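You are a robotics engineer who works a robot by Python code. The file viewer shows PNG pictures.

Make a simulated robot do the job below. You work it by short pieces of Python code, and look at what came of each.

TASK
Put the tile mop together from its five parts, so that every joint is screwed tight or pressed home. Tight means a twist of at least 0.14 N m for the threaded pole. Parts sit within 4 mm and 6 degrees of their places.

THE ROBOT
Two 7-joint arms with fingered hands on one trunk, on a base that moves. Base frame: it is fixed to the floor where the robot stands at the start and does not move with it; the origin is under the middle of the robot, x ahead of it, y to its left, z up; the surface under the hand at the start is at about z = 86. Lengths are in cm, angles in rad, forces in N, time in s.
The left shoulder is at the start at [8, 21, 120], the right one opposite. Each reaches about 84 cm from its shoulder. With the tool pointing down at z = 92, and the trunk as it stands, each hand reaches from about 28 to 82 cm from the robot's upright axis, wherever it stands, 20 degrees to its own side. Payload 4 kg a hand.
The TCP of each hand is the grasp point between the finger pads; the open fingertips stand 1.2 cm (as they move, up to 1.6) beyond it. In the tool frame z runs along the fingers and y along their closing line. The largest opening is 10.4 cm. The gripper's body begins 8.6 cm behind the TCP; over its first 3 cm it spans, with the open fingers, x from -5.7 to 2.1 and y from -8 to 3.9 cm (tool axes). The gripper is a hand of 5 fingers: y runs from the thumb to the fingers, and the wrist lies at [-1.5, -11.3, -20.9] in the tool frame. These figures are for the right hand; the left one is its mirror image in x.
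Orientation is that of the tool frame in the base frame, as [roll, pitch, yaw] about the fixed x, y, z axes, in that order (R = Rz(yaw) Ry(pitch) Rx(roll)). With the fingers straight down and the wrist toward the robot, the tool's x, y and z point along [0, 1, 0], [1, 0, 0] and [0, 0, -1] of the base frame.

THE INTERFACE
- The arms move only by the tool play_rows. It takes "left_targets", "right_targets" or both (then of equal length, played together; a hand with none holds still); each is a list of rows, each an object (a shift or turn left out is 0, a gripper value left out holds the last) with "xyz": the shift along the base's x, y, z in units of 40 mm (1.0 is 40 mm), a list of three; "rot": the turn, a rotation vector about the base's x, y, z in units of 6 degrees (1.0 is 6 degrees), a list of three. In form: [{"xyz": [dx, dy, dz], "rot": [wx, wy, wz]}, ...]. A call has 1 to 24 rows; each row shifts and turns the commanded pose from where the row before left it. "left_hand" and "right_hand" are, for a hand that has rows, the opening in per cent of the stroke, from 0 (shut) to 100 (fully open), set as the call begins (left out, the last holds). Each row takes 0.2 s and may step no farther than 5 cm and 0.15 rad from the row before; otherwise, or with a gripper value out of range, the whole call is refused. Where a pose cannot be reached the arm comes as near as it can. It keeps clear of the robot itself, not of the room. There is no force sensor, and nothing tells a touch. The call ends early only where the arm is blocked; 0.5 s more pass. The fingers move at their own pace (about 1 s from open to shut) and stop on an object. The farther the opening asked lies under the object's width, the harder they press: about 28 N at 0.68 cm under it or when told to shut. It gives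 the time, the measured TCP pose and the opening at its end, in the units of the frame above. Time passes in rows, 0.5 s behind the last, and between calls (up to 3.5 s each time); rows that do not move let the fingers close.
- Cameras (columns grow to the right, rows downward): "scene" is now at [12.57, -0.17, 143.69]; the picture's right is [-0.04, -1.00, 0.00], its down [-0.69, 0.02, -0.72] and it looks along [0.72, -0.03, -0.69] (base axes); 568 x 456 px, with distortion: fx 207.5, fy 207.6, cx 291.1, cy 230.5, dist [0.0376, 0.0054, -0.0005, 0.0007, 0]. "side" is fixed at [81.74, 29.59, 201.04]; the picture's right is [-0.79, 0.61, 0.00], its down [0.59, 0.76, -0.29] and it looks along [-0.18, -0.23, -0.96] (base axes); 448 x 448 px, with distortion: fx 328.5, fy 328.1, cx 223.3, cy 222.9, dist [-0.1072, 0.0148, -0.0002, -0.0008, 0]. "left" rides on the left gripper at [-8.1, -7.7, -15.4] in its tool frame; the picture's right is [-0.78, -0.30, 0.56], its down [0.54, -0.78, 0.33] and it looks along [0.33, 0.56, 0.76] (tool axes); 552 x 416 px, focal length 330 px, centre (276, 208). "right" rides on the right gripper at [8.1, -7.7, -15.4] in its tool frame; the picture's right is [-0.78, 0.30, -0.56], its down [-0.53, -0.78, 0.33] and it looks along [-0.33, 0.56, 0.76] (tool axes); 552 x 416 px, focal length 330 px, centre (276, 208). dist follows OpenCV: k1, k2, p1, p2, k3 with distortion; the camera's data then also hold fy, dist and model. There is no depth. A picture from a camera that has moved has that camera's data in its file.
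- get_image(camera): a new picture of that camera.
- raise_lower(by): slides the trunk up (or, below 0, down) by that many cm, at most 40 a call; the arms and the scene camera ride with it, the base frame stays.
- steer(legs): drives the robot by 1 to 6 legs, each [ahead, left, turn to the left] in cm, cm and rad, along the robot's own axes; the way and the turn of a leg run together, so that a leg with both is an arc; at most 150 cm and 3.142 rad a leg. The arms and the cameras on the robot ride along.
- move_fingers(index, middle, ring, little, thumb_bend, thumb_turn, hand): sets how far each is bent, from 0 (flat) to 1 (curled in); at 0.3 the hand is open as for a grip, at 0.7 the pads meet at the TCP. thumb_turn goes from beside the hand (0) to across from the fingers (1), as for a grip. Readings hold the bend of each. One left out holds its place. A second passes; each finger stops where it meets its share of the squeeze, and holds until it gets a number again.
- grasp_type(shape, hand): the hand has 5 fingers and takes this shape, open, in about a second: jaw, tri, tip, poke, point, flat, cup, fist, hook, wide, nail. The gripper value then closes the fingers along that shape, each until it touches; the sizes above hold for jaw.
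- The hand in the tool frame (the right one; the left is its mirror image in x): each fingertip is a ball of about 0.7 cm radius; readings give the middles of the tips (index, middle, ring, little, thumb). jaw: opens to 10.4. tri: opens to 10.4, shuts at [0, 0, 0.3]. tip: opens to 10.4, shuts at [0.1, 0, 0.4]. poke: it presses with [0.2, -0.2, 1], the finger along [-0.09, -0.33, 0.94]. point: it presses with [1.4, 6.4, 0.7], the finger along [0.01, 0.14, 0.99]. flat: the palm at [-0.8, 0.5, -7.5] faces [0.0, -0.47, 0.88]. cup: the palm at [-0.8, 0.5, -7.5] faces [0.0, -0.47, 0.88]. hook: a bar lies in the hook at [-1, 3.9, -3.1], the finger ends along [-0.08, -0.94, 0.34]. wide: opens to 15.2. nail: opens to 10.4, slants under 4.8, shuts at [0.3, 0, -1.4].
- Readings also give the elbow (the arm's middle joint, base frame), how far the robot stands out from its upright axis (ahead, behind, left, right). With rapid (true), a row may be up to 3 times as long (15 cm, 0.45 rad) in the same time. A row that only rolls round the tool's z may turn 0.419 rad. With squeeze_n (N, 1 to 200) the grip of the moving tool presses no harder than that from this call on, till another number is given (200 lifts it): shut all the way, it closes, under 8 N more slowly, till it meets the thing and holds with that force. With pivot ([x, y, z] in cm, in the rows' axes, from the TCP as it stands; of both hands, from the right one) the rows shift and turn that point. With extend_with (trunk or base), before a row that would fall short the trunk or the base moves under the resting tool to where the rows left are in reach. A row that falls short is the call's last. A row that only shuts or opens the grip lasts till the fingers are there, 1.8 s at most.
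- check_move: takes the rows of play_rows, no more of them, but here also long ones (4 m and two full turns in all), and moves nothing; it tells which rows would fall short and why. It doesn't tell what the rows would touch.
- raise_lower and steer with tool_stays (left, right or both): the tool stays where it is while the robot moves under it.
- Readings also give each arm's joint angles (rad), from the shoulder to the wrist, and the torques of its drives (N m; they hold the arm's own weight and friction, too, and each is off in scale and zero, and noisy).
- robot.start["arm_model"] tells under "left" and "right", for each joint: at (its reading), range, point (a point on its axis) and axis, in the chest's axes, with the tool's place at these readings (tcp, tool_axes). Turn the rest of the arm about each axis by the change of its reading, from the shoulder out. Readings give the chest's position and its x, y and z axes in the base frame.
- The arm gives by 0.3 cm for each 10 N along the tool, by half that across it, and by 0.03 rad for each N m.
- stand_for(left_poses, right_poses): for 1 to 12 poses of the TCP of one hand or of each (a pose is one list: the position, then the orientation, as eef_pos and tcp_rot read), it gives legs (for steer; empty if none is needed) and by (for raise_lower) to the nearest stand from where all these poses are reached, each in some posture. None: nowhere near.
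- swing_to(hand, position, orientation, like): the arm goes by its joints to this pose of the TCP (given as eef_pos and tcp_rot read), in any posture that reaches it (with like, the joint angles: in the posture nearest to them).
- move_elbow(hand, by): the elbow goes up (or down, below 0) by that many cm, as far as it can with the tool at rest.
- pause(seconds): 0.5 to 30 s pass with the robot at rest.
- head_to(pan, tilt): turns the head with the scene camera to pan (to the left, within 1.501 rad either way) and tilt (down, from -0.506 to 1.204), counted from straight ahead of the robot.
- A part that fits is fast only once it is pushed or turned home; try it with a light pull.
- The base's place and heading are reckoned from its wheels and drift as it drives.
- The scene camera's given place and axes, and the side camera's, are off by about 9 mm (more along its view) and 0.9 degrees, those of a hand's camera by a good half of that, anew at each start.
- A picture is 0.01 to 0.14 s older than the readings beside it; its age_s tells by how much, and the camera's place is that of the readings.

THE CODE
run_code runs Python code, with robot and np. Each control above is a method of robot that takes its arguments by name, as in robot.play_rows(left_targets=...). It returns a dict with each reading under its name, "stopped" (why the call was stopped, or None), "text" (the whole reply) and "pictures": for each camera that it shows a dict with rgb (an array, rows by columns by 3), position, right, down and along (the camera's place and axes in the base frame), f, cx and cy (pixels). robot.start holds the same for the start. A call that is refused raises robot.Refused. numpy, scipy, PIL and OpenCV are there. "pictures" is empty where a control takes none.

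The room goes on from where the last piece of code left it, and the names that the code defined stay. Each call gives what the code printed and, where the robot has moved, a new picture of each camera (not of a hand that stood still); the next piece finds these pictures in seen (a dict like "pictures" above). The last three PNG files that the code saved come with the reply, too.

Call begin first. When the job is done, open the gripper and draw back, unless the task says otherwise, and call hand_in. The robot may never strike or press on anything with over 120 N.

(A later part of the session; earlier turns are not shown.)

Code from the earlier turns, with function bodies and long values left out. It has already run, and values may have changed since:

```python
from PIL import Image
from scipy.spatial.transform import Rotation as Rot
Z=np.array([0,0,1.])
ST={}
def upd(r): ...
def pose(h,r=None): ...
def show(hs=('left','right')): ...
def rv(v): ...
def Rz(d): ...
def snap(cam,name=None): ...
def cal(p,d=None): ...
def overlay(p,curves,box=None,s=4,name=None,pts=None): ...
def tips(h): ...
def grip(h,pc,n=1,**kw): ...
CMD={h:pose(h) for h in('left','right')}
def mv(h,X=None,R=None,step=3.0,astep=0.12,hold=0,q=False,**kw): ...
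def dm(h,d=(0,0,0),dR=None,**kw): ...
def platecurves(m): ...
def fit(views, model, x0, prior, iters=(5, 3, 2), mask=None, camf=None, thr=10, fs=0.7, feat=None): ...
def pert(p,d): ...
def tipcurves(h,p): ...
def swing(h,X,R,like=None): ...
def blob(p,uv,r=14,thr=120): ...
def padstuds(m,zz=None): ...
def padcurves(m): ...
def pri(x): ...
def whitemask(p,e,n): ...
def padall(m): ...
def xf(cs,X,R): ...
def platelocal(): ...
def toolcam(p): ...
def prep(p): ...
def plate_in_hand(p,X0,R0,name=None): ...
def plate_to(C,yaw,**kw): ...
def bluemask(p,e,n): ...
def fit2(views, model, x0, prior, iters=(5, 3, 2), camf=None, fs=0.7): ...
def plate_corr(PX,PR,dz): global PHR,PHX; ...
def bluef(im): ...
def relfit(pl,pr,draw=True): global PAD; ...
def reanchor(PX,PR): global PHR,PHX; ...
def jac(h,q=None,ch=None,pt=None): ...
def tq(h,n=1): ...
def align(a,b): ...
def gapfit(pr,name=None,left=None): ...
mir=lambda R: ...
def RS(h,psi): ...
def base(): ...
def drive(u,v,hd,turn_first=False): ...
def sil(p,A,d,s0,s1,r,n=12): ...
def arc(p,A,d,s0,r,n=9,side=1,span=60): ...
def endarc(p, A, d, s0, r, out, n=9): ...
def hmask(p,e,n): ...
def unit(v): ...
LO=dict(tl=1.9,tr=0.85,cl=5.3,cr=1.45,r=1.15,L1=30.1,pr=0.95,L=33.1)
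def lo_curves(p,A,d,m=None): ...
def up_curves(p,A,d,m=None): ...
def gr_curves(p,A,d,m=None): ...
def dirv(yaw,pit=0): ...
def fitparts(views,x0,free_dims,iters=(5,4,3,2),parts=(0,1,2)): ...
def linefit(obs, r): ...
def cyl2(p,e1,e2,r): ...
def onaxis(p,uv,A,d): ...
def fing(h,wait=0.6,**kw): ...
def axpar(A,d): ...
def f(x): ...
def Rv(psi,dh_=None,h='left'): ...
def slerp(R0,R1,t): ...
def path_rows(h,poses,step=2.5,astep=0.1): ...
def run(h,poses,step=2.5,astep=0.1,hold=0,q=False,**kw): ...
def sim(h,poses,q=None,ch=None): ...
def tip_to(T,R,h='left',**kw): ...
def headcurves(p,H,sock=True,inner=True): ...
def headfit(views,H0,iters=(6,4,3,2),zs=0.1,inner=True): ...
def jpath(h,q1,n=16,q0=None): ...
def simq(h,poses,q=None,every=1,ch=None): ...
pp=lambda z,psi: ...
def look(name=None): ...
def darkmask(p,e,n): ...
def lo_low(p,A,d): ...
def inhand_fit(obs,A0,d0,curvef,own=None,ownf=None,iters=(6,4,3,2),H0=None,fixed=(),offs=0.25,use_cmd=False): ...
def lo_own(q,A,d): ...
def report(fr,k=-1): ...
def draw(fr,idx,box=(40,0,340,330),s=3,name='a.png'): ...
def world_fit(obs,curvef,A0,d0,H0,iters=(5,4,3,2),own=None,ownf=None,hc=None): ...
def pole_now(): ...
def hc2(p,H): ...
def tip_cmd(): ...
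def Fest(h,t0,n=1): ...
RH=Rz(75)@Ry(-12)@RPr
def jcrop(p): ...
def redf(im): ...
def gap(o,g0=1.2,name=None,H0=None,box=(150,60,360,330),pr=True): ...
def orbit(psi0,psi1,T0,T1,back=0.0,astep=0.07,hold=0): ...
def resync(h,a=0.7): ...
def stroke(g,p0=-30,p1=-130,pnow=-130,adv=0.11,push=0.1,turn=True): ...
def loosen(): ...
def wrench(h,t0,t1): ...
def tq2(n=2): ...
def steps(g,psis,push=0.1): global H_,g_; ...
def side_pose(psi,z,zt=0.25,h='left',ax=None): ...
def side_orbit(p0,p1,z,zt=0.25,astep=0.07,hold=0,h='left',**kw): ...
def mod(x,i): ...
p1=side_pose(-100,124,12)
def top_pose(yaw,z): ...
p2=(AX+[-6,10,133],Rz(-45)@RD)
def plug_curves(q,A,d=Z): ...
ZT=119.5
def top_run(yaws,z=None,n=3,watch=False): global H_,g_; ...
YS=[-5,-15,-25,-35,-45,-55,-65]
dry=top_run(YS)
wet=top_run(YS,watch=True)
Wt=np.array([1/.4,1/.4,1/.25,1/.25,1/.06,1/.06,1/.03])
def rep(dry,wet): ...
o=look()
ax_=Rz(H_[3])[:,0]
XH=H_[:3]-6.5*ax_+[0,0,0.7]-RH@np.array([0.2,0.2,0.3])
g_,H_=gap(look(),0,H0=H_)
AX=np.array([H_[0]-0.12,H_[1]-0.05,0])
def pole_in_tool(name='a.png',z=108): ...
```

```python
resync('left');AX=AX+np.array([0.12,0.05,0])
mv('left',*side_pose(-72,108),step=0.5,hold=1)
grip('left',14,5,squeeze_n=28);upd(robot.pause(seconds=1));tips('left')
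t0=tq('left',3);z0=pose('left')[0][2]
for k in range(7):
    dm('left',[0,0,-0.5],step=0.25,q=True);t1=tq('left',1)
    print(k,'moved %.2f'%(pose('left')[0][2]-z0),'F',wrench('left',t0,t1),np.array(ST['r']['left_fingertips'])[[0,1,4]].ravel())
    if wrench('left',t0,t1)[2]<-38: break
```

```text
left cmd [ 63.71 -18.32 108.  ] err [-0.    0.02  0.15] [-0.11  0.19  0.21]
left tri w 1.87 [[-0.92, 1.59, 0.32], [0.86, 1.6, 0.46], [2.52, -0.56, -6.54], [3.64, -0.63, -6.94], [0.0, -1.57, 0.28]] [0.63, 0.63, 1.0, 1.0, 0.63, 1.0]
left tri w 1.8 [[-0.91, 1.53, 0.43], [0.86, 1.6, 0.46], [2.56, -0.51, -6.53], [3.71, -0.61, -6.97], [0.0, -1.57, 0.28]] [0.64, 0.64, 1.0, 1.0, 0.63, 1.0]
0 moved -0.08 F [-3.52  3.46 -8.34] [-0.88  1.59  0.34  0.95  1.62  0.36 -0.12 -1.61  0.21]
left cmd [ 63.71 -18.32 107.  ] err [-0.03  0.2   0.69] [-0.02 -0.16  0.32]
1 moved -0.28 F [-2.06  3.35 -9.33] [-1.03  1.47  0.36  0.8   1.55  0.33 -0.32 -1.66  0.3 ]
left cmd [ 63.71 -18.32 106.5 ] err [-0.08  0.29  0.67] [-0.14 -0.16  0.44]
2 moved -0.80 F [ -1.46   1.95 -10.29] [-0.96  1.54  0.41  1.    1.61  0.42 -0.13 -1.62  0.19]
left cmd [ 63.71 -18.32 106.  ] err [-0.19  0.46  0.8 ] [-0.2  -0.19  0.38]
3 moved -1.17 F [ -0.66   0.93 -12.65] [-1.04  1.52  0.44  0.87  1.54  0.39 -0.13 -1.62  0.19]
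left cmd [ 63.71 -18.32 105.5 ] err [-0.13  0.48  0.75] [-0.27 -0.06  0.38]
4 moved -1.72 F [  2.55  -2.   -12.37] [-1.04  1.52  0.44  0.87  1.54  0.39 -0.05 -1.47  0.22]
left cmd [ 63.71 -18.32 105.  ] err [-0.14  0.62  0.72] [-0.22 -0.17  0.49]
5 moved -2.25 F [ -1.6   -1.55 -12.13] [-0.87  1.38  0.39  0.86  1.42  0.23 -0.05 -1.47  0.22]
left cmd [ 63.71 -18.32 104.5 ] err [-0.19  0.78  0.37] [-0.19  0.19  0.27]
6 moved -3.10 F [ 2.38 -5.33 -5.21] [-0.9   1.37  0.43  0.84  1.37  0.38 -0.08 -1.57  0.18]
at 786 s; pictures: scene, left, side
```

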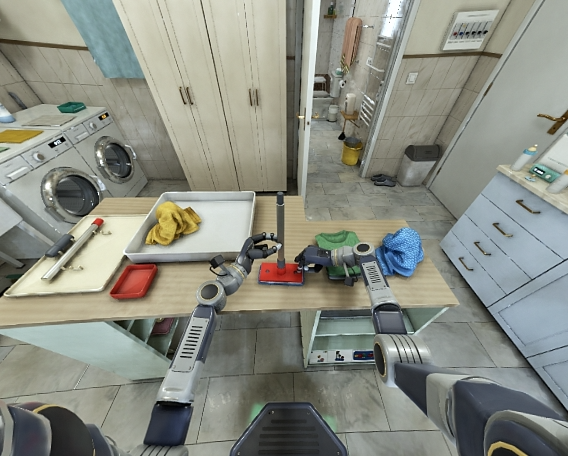

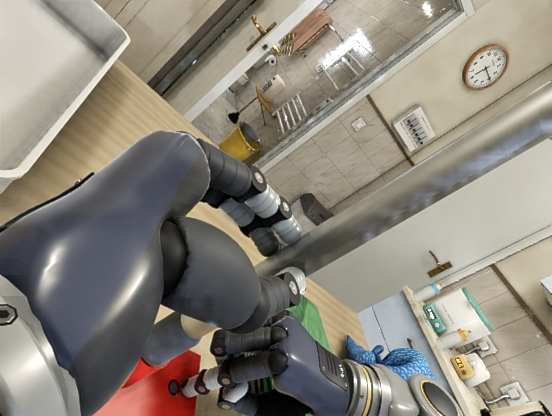

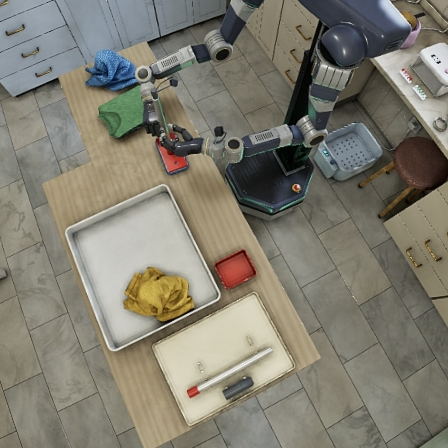

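```python
grip('left',55,4);resync('left',1.0)
g_,H_=gap(look(),0,H0=H_)
AX=np.array([H_[0]+0.0,H_[1]+0.0,0])
def slip_test(n=5,lim=-36,st=0.5):
    t0=tq('left',2);z0=pose('left')[0][2]
    for k in range(n):
        dm('left',[0,0,-st],step=0.25,q=True);t1=tq('left',1);F_=wrench('left',t0,t1)
        print(k,'moved %.2f'%(pose('left')[0][2]-z0),'F',F_,ST['r']['left_grip_width'],np.array(ST['r']['left_fingertips'])[[0,1,4]].ravel())
        if F_[2]<lim: break
mv('left',*side_pose(-72,108,-0.25),step=0.8,hold=2)
grip('left',0,5,squeeze_n=200);upd(robot.pause(seconds=1));tips('left');a=snap('left')
slip_test()
b=snap('left');Image.fromarray(np.hstack([a['rgb'],b['rgb']])).save('a.png')
```

```text
left tri w 5.78 [[-0.9, 3.62, 0.39], [0.93, 3.57, 0.44], [2.58, -0.7, -5.49], [3.61, -0.82, -6.17], [0.01, -3.63, 0.3]] [0.48, 0.48, 0.95, 0.96, 0.47, 1.0]
gap -0.02 head [ 63.92 -18.51  87.88  87.37] tilt [ 0.32 -0.08]
left cmd [ 64.   -18.75 108.  ] err [ 0.11 -0.02 -0.04] [-0.01  0.05 -0.15]
left tri w 0.98 [[-1.0, 0.99, 0.42], [0.42, 1.05, 0.35], [2.39, -0.68, -6.27], [3.67, -0.8, -6.85], [-0.05, -1.84, 0.29]] [0.68, 0.68, 1.0, 1.0, 0.62, 1.0]
left tri w 1.0 [[-1.12, 1.01, 0.36], [0.42, 1.05, 0.35], [2.51, -0.49, -6.49], [3.71, -0.51, -7.08], [-0.05, -1.84, 0.29]] [0.68, 0.68, 1.0, 1.0, 0.61, 1.0]
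0 moved -0.08 F [-1.89  0.37 -8.19] 0.99 [-1.12  1.01  0.36  0.79  1.04  0.34 -0.05 -1.84  0.29]
left cmd [ 64.   -18.75 107.  ] err [ 0.09 -0.16  0.68] [-0.41 -0.54  0.15]
1 moved -0.15 F [ -4.17   0.9  -14.67] 0.99 [-1.12  1.01  0.36  0.79  1.04  0.34 -0.31 -1.74  0.2 ]
left cmd [ 64.   -18.75 106.5 ] err [ 0.1  -0.41  0.91] [-0.41 -0.87 -0.36]
2 moved -0.42 F [ -3.08   4.82 -18.97] 1.21 [-0.27  1.1   0.28  0.95  1.    0.46 -0.45 -1.28  0.1 ]
left cmd [ 64.   -18.75 106.  ] err [ 0.02 -0.67  0.85] [-0.28 -0.49 -0.48]
3 moved -0.98 F [ -4.15   8.45 -18.57] 0.86 [-0.96  0.89  0.32  0.48  0.84  0.3  -0.78 -1.24  0.1 ]
left cmd [ 64.   -18.75 105.5 ] err [-0.04 -0.86  0.95] [-0.43 -0.8  -0.71]
4 moved -1.38 F [ -6.17  12.32 -23.97] 0.78 [-1.13  0.87  0.29  0.59  0.57  0.25 -0.77 -1.02  0.03]
at 798 s; pictures: scene, left, side, a.png
```

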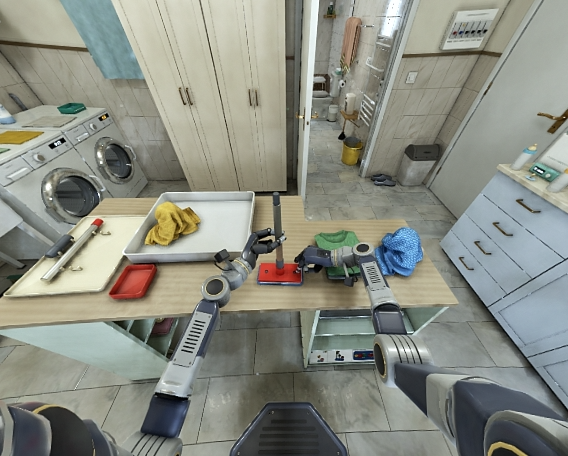

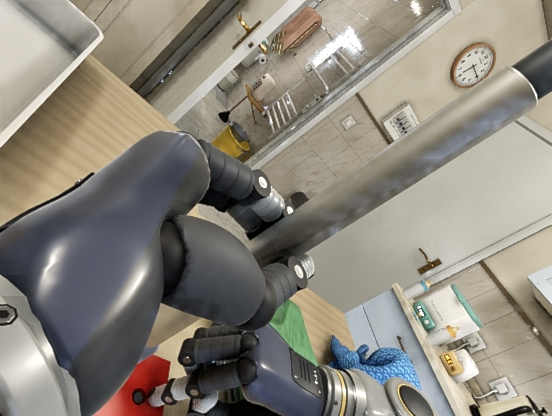

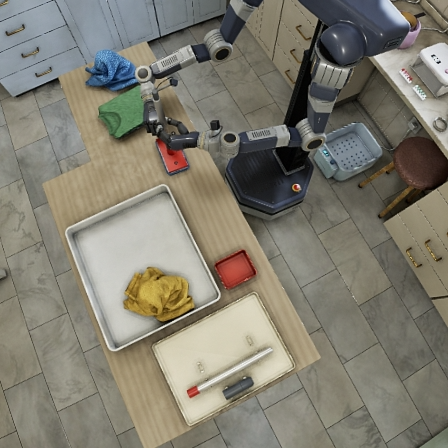

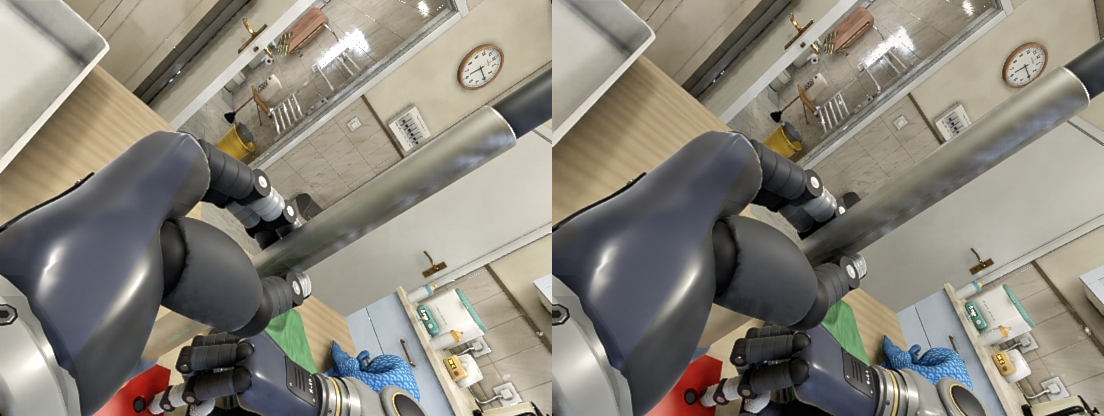

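```python
grip('left',58,4);resync('left',1.0)
g_,H_=gap(look(),0,H0=H_);tips('right');print(pose('right')[0]-CMD['right'][0])
AX=np.array([H_[0]+0.0,H_[1]+0.05,0])
def col_pose(psi,z=93.9,zt=0.2,pit=20):
    R=RS('left',psi);R=rv(R[:,1]*np.radians(pit))@R
    return AX+[0,0,z]-R@np.array([0,0,zt]),R
print(col_pose(-60)[1][:,2])
mv('left',*side_pose(-65,106,5),step=1.2)
mv('left',*col_pose(-60,94.2,5),step=1.2,astep=0.06,hold=1);show(['left'])
a=look();b=snap('left');Image.fromarray(np.hstack([a['rgb'],b['rgb']])).resize((1656,624),Image.BICUBIC).save('a.png')
```

```text
left tri w 6.06 [[-0.91, 3.72, 0.41], [0.89, 3.77, 0.45], [2.51, -0.7, -5.63], [3.72, -0.8, -6.21], [0.02, -3.72, 0.34]] [0.47, 0.46, 0.95, 0.96, 0.47, 0.99]
gap -0.03 head [ 63.82 -18.42  87.88  87.26] tilt [0.18 0.06]
right poke w 0.03 [[0.36, -0.31, 0.21], [-0.89, -0.39, -4.68], [-2.52, -0.69, -5.47], [-3.7, -0.82, -6.09], [0.56, -0.29, -4.1]] [0.72, 0.93, 0.95, 0.96, 1.0, 1.0]
[0.22 0.17 0.97]
[ 0.47 -0.81 -0.34]
left cmd [ 61.71 -13.84 106.  ] err [-0.09  0.07 -0.09] [-0.27 -0.02 -0.03]
left cmd [ 61.47 -14.3   95.91] err [-0.1  -0.12  0.02] [-0.01 -0.13  0.11]
left pos [ 61.37 -14.42  95.93] x [-0.17  0.3  -0.94] y [0.87 0.5  0.  ] z [ 0.47 -0.81 -0.34] w 6.06 
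   q [1.004, -0.236, -0.888, 1.67, 0.909, -0.517, 0.185] tq [0.23, 1.49, -1.31, 6.28, 0.71, 0.43, -0.06] elb [ 11.6   -6.34 101.08] bend [0.47, 0.47, 0.95, 0.96, 0.47, 0.99]
t 803.7 chest [  9.06 -20.84 130.03] hd -0.015999999999999986
at 804 s; pictures: scene, left, side, a.png
```

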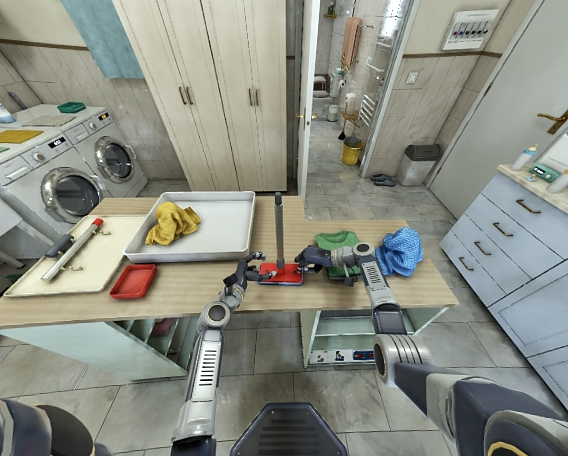

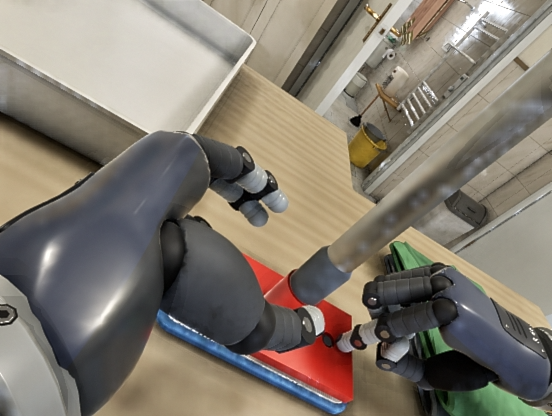

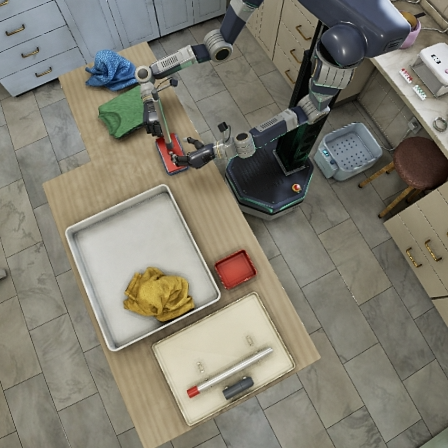

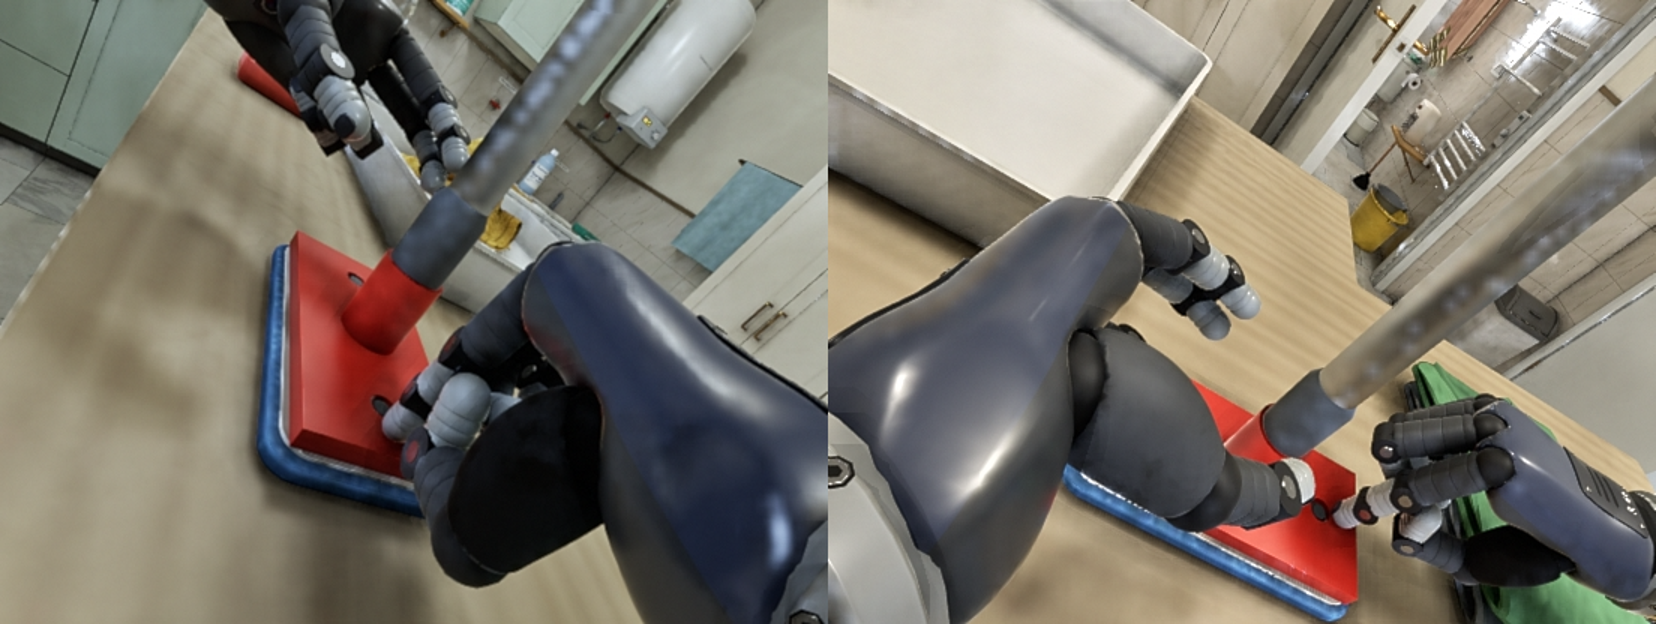

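```python
def collar_left(name='a.png'):
    q=cal(prep(snap('left')))
    def mod(x,i):
        A=np.array([AX[0]+x[0],AX[1]+x[1],90.08+x[2]])
        return [(c,darkmask,None,8) for c in sil(q,A,Z,2.2,5.1,LO['cr'],10)]+[(arc(q,A,Z,5.9,1.15,12),None,None,10),(arc(q,A,Z,1.9,1.38,12),None,None,10)]+[(c,None,None,6) for c in sil(q,A,Z,6.5,20,1.1,14)]
    x,s,E=fit2([q],mod,np.zeros(3),lambda x:x/np.array([.3,.3,.08]),iters=(6,4,3,2));print(x)
    overlay(q,[c[0] for c in mod(x,0)]+tipcurves('left',q),(220,150,460,370),4,name,E[0][0][E[0][2]]);return x
x=collar_left();AX=AX+np.r_[x[:2],0]*0.8
resync('left',0.5)
mv('left',*col_pose(-60,93.9,0.15),step=0.8,hold=2)
grip('left',0,5,squeeze_n=200);upd(robot.pause(seconds=1));tips('left')
slip_test(n=4,st=0.45)
a=look();b=snap('left');Image.fromarray(np.hstack([a['rgb'][100:330,150:400],b['rgb'][150:380,150:400]])).resize((1500,690),Image.BICUBIC).save('b.png')
```

```text
[-0.24 -0.05  0.05]
left cmd [ 63.56 -18.28  93.95] err [ 0.08 -0.13 -0.1 ] [-0.01 -0.13  0.11]
left tri w 2.08 [[-0.85, 1.82, 0.5], [1.07, 1.79, 0.44], [2.5, -0.62, -6.42], [3.62, -0.53, -7.03], [0.0, -1.74, 0.29]] [0.62, 0.62, 1.0, 1.0, 0.61, 1.0]
left tri w 2.08 [[-0.85, 1.82, 0.5], [1.07, 1.79, 0.44], [2.57, -0.54, -6.56], [3.7, -0.53, -7.04], [0.0, -1.74, 0.29]] [0.62, 0.62, 1.0, 1.0, 0.61, 1.0]
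0 moved -0.08 F [ 0.12  0.58 -7.11] 2.08 [-0.85  1.82  0.5   1.07  1.79  0.44  0.   -1.74  0.29]
left cmd [ 63.56 -18.28  93.05] err [ 0.09 -0.05  0.75] [-0.22 -0.93  0.23]
1 moved -0.10 F [  3.82  -1.82 -12.83] 2.09 [-0.85  1.82  0.5   0.89  1.8   0.39 -0.04 -1.77  0.34]
left cmd [ 63.56 -18.28  92.6 ] err [0.04 0.07 0.95] [-0.17 -1.03  0.27]
2 moved -0.35 F [ -0.45   1.89 -14.84] 2.01 [-1.09  1.79  0.38  0.71  1.84  0.41 -0.29 -1.74  0.26]
left cmd [ 63.56 -18.28  92.15] err [-0.16  0.06  1.1 ] [-0.21 -1.33  0.17]
3 moved -0.65 F [  3.29   0.08 -20.65] 2.02 [-1.09  1.79  0.38  0.71  1.84  0.41 -0.52 -1.84  0.22]
at 813 s; pictures: scene, left, side, a.png, b.png
```

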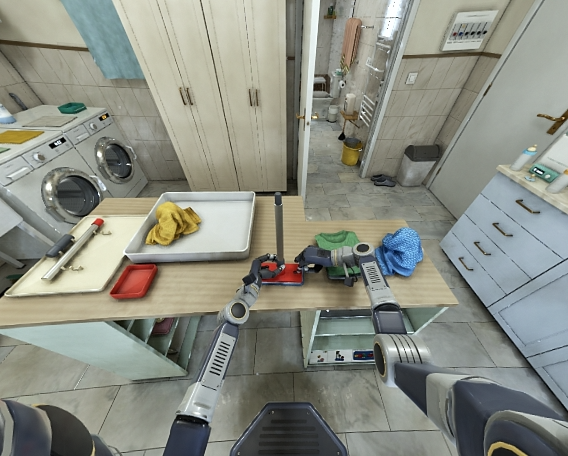

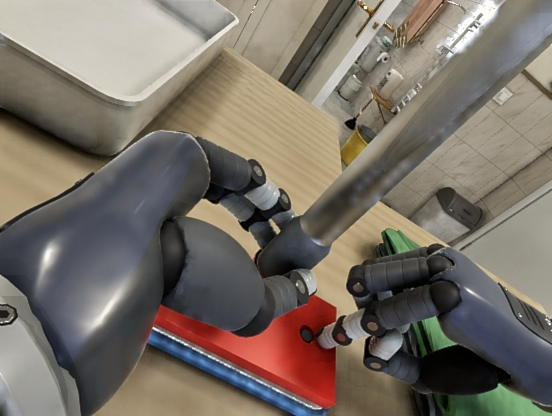

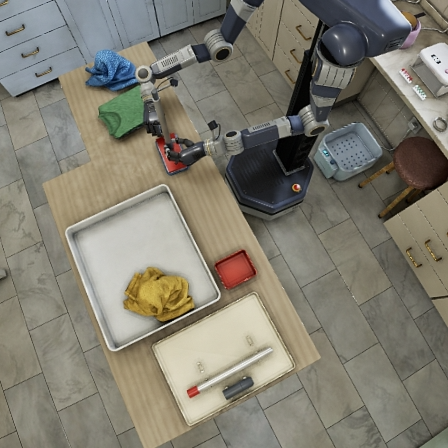

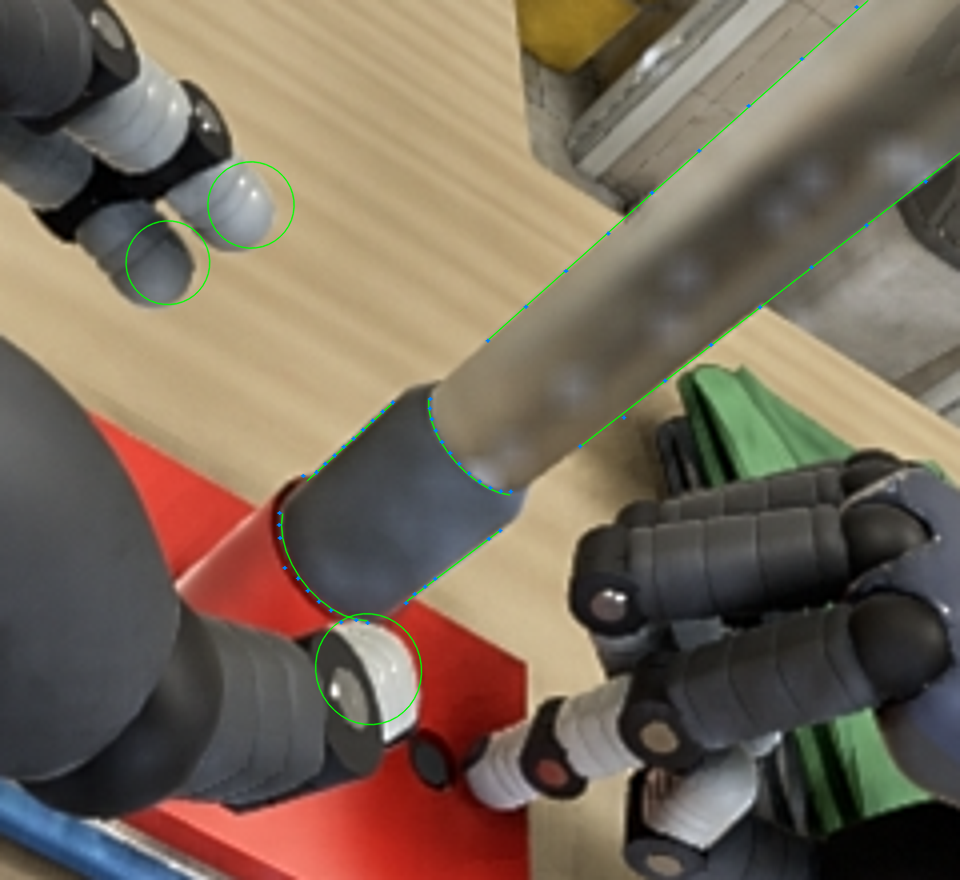

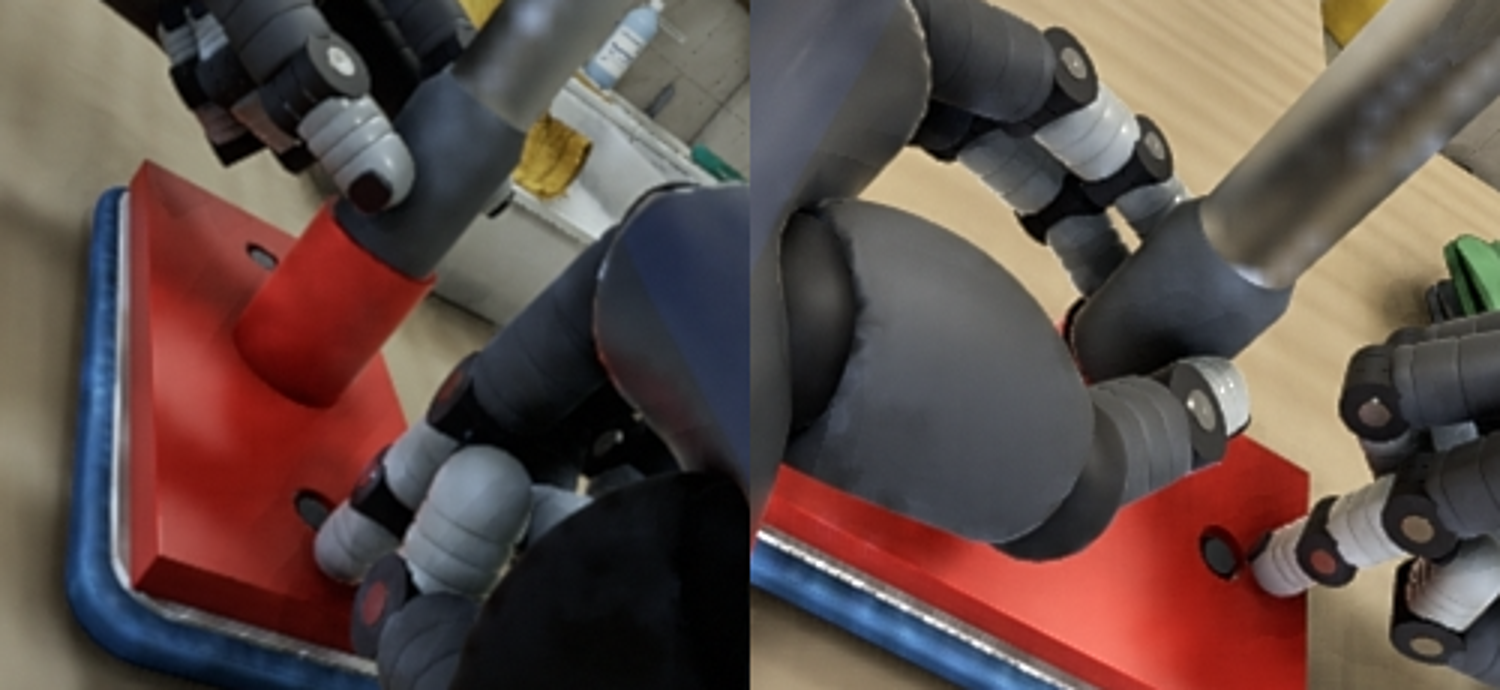

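```python
def col_orbit(p0,p1,astep=0.07,hold=0,**kw):
    n=max(1,int(np.ceil(abs(np.radians(p1-p0))/astep)))
    return run('left',[col_pose(p_,93.9,0.15) for p_ in np.linspace(p0,p1,n+1)[1:]],astep=astep*1.02,hold=hold,q=True,**kw)
mv('left',*col_pose(-60,93.9,0.15),step=0.4);grip('left',50,4);resync('left',0.7)
mv('left',*col_pose(-60,93.9,0.15),step=0.4);col_orbit(-60,-52,hold=1)
grip('left',0,5);upd(robot.pause(seconds=1));tips('left')
b=tq2(2);ims=[];a0=-52
for a1 in(-66,-80,-94):
    col_orbit(a0,a1);a0=a1;t=tq2(1);o=look();ims.append(o['rgb'][100:330,150:400])
    print(a1,'Fr',wrench('right',b[1],t[1]),ST['r']['left_grip_width'],np.array(ST['r']['left_fingertips'])[[0,1,4]].ravel(),pose('left')[0]-CMD['left'][0],np.degrees(Rot.from_matrix(pose('left')[1]@CMD['left'][1].T).as_rotvec()))
Image.fromarray(np.hstack(ims)).resize((1500,460),Image.BICUBIC).save('a.png')
```

```text
left cmd [ 63.56 -18.28  93.95] err [-0.12  0.11 -0.23] [ 0.19 -0.02  0.11]
left tri w 5.2 [[-0.97, 3.23, 0.36], [0.93, 3.29, 0.21], [2.59, -0.71, -5.59], [3.59, -0.99, -6.2], [0.04, -3.4, 0.25]] [0.5, 0.5, 0.95, 0.96, 0.5, 1.0]
left cmd [ 63.56 -18.28  93.95] err [0.07 0.05 0.11] [-0.07  0.31 -0.  ]
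left tri w 2.02 [[-1.04, 1.68, 0.3], [1.03, 1.87, 0.27], [2.56, -0.6, -6.32], [3.68, -0.73, -6.89], [-0.05, -1.81, 0.25]] [0.62, 0.62, 1.0, 1.0, 0.61, 1.0]
left tri w 2.02 [[-1.04, 1.68, 0.3], [1.03, 1.87, 0.27], [2.5, -0.47, -6.46], [3.72, -0.61, -7.03], [-0.05, -1.81, 0.25]] [0.62, 0.62, 1.0, 1.0, 0.61, 1.0]
-66 Fr [ 0.3   0.15 -0.09] 1.9 [-1.04  1.61  0.32  0.97  1.57  0.29 -0.23 -1.95  0.35] [ 0.12  0.08 -0.  ] [-0.03  0.02  0.68]
-80 Fr [-0.53  1.14 -1.03] 1.77 [-0.96  1.72  0.44  0.91  1.63  0.29 -0.01 -1.75  0.32] [0.19 0.4  0.09] [-0.01  0.29  0.91]
left cmd [ 63.64 -18.27  93.95] err [0.38 0.52 0.09] [-0.11  0.45  0.79]
-94 Fr [-1.07  2.84 -1.86] 2.03 [-0.82  1.64  0.42  0.9   1.48  0.32  0.27 -1.51  0.12] [0.28 0.48 0.16] [0.5  0.02 0.32]
at 828 s; pictures: scene, left, side, a.png
```

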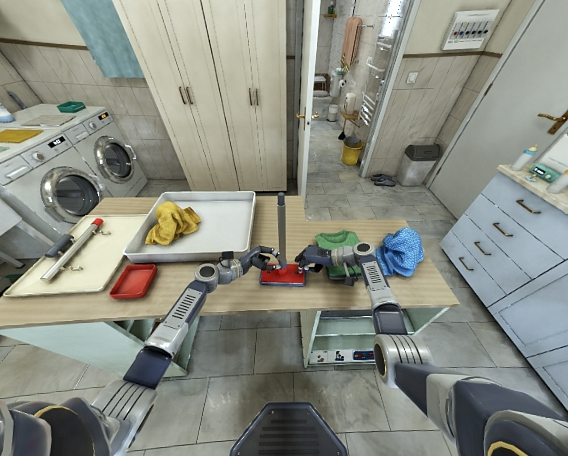

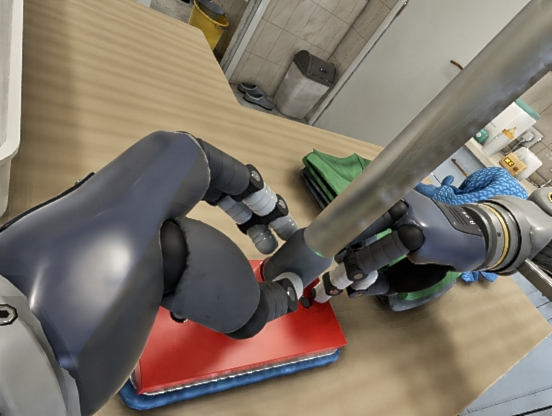

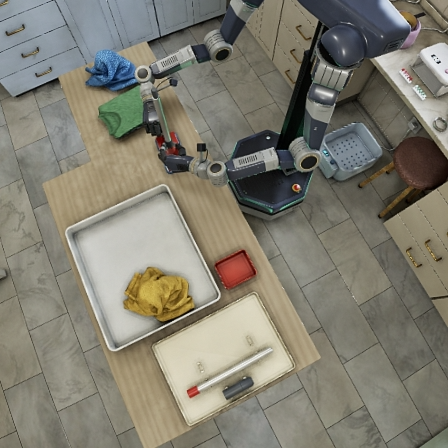

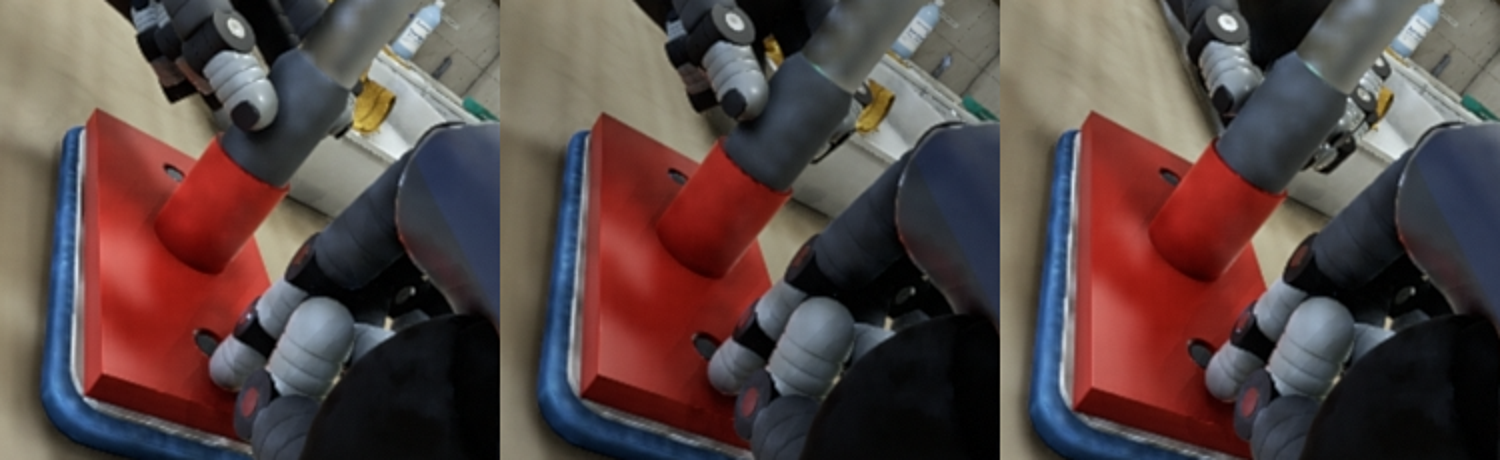

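```python
import inspect
show()
```

```text
left pos [ 63.92 -17.78  94.11] x [ 0.02  0.35 -0.94] y [ 1.   -0.06 -0.  ] z [-0.06 -0.93 -0.35] w 2.03 
   q [0.791, 0.44, -1.072, 1.197, 1.695, -0.756, -0.127] tq [-3.56, 5.89, -0.46, 7.02, 1.38, -1.17, -0.04] elb [ 24.54   9.27 102.3 ] bend [0.62, 0.65, 1.0, 1.0, 0.62, 1.0]
right pos [ 63.97 -25.15  89.03] x [-0.97  0.23  0.07] y [0.23 0.82 0.53] z [ 0.06  0.53 -0.85] w 0.03 
   q [0.115, 0.597, -0.101, 0.791, 1.292, -1.374, -1.618] tq [-0.18, 3.06, -2.03, -1.99, -2.89, 0.62, -0.4] elb [ 31.74 -44.39 104.2 ] bend [0.74, 0.93, 0.95, 0.96, 1.0, 1.0]
t 827.7 chest [  9.05 -20.77 130.07] hd -0.015999999999999986
at 828 s; pictures: none, as the robot has not moved
```

```python
grip('left',55,5)
resync('left',1.0)
X,R=CMD['left']
mv('left',X-R[:,2]*2.0,R,step=1.0)
print(AX)
x=collar_left('a.png')
```

```text
left tri w 5.68 [[-0.88, 3.63, 0.42], [0.84, 3.49, 0.42], [2.47, -0.67, -5.57], [3.54, -0.79, -6.25], [-0.04, -3.69, 0.28]] [0.48, 0.48, 0.95, 0.96, 0.48, 1.0]
left cmd [ 63.9  -16.55  94.71] err [-0.14  0.07  0.02] [ 0.17 -0.1   0.05]
[ 63.63 -18.41   0.  ]
[-0.14 -0.38  0.01]
at 831 s; pictures: scene, left, side, a.png
```

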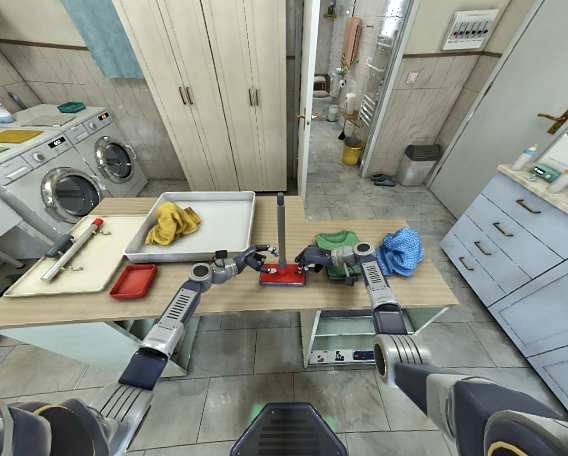

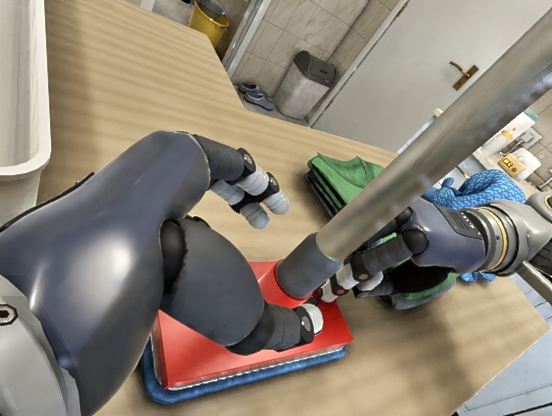

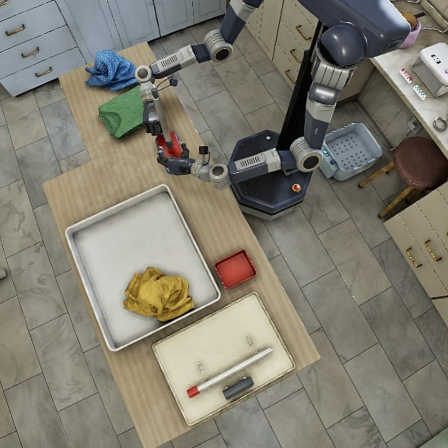

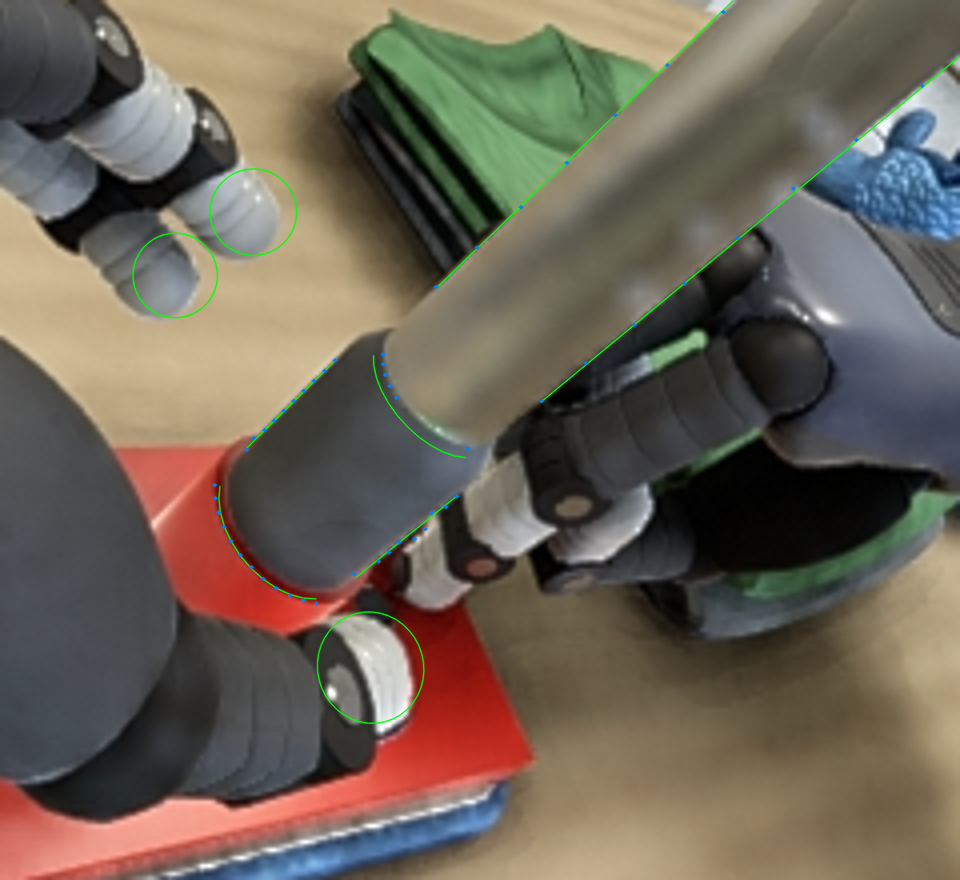

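```python
AX=AX+np.array([x[0],x[1],0])
ps=[]
for p_ in np.linspace(-94,-55,8):
    X,R=col_pose(p_,93.9,2.0);ps.append((X,R))
run('left',ps,astep=0.11)
X,R=col_pose(-55,93.9,-0.1)
mv('left',X,R,step=0.8,hold=1)
x=collar_left('a.png')
show()
```

```text
left cmd [ 62.41 -17.24  94.58] err [-0.02  0.07  0.17] [-0.22 -0.02 -0.05]
left cmd [ 63.54 -18.86  93.87] err [-0.08  0.21 -0.11] [-0.16 -0.1  -0.07]
[ 0.11 -0.15  0.03]
left pos [ 63.47 -18.65  93.76] x [-0.19  0.28 -0.94] y [ 0.82  0.57 -0.  ] z [ 0.54 -0.77 -0.34] w 5.68 
   q [1.293, -0.316, -1.26, 1.531, 0.757, -0.304, 0.243] tq [0.15, -1.81, -2.12, 6.48, 0.46, 0.43, -0.02] elb [ 12.68  -8.86 101.55] bend [0.48, 0.48, 0.95, 0.96, 0.48, 1.0]
right pos [ 64.05 -25.17  88.98] x [-0.97  0.23  0.08] y [0.23 0.82 0.53] z [ 0.06  0.53 -0.84] w 0.03 
   q [0.113, 0.6, -0.101, 0.785, 1.292, -1.374, -1.618] tq [0.54, 3.22, -1.67, -1.23, -2.83, 0.88, -0.45] elb [ 31.6  -44.28 104.12] bend [0.74, 0.93, 0.95, 0.96, 1.0, 1.0]
t 834.3 chest [  9.05 -20.93 130.  ] hd -0.015999999999999986
at 834 s; pictures: scene, left, side, a.png
```

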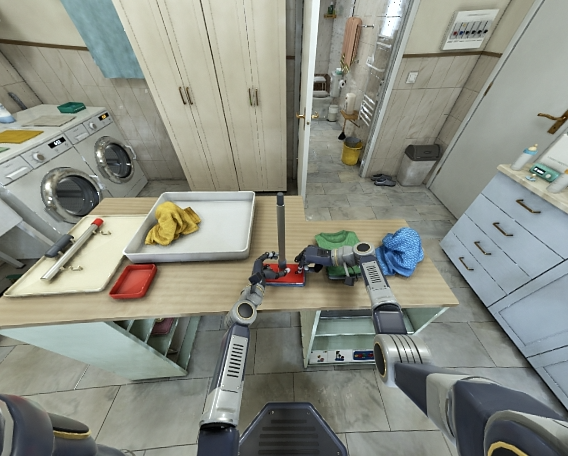

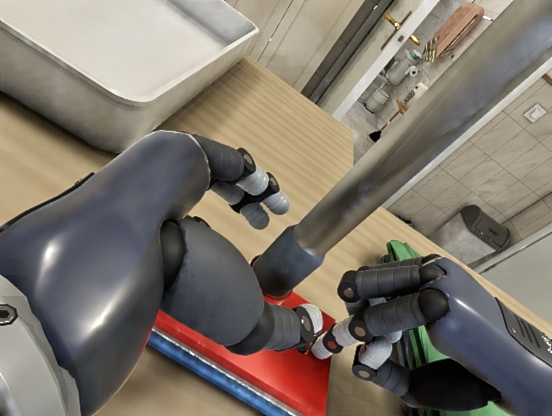

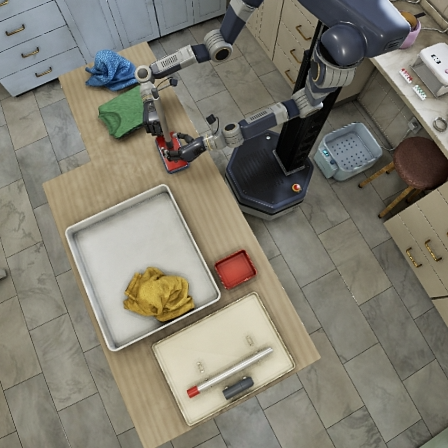

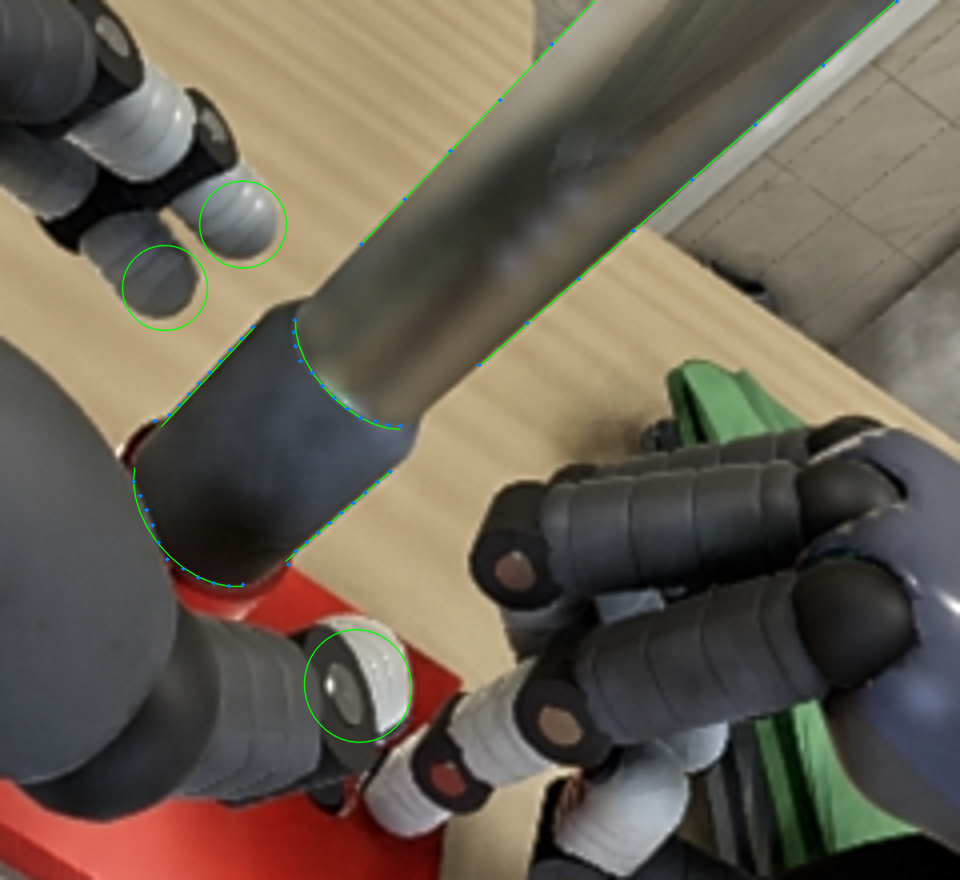

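```python
AX=AX+np.array([x[0],x[1],0])*0.9
def stroke(psis,zt=-0.1):
    out=[]
    for p_ in psis:
        X,R=col_pose(p_,93.9,zt)
        mv('left',X,R,astep=0.04,q=True)
        t=tq('left',3);X1,R1=pose('left')
        out.append((t,X1-X,np.degrees(Rot.from_matrix(R1@R.T).as_rotvec()),jac('left',pt=AX+[0,0,93.9]),np.array(ST['r']['left_fingertips'])[[0,1,4]].ravel(),ST['r']['left_grip_width']))
    return out
PS=[-58,-63,-68,-73]
mv('left',*col_pose(-54,93.9,-0.1),q=True)
dry=stroke(PS)
mv('left',*col_pose(-54,93.9,-0.1),q=True,hold=1)
p_before=snap('scene')
grip('left',24,4,squeeze_n=200)
grip('left',0,6,squeeze_n=200)
wet=stroke(PS)
w=np.array([1/.5,1/.5,1/.3,1/.3,1/.1,1/.1,1/.05])
for p_,a,b in zip(PS,dry,wet):
    W=np.linalg.lstsq(b[3].T*w[:,None],(b[0]-a[0])*w,rcond=None)[0]
    print(p_,'dtq',np.round(b[0]-a[0],2),'W',W,'dX',b[1]-a[1],'dR',b[2]-a[2],b[4],b[5])
x=collar_left('a.png')
```

```text
left tri w 2.22 [[-0.86, 1.81, 0.37], [0.79, 1.87, 0.37], [2.49, -0.63, -6.22], [3.67, -0.68, -6.84], [0.04, -2.2, 0.41]] [0.61, 0.61, 1.0, 1.0, 0.61, 1.0]
left tri w 1.95 [[-1.02, 1.61, 0.4], [0.9, 1.77, 0.32], [2.65, -0.58, -6.52], [3.69, -0.6, -6.95], [0.02, -1.87, 0.29]] [0.63, 0.63, 1.0, 1.0, 0.6, 1.0]
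-58 dtq [ 0.33 -0.41 -0.15 -0.04  0.1  -0.03  0.01] W [ 1.51 -0.26 -0.65 -0.16 -0.23 -0.2 ] dX [ 0.13  0.03 -0.08] dR [ 0.04 -0.17  0.33] [-0.91  1.55  0.37  0.9   1.77  0.32 -0.1  -1.98  0.25] 1.86
-63 dtq [ 0.09 -0.9  -0.55 -1.09 -0.23 -0.6  -0.13] W [ 2.5  -1.32 -1.68  0.07  0.28 -0.49] dX [-0.08  0.   -0.05] dR [0.26 0.11 0.57] [-0.86  1.6   0.34  0.92  1.68  0.32 -0.1  -1.98  0.25] 1.88
-68 dtq [ 0.58 -0.37 -0.1   0.64  0.16 -0.14 -0.02] W [16.81  0.3   1.08 -0.06  0.93 -2.69] dX [ 0.32 -0.15 -0.09] dR [0.03 0.38 0.28] [-0.86  1.6   0.34  0.76  1.58  0.32 -0.03 -1.97  0.27] 1.83
-73 dtq [ 0.22  0.97  0.34 -0.16 -0.12 -0.48 -0.1 ] W [-1.58  2.55 -0.29 -0.13 -0.   -0.65] dX [ 0.09 -0.16  0.17] dR [0.22 0.25 0.89] [-0.77  1.57  0.25  0.85  1.67  0.27 -0.03 -1.97  0.27] 1.81
[0.09 0.07 0.04]
at 855 s; pictures: scene, left, side, a.png
```

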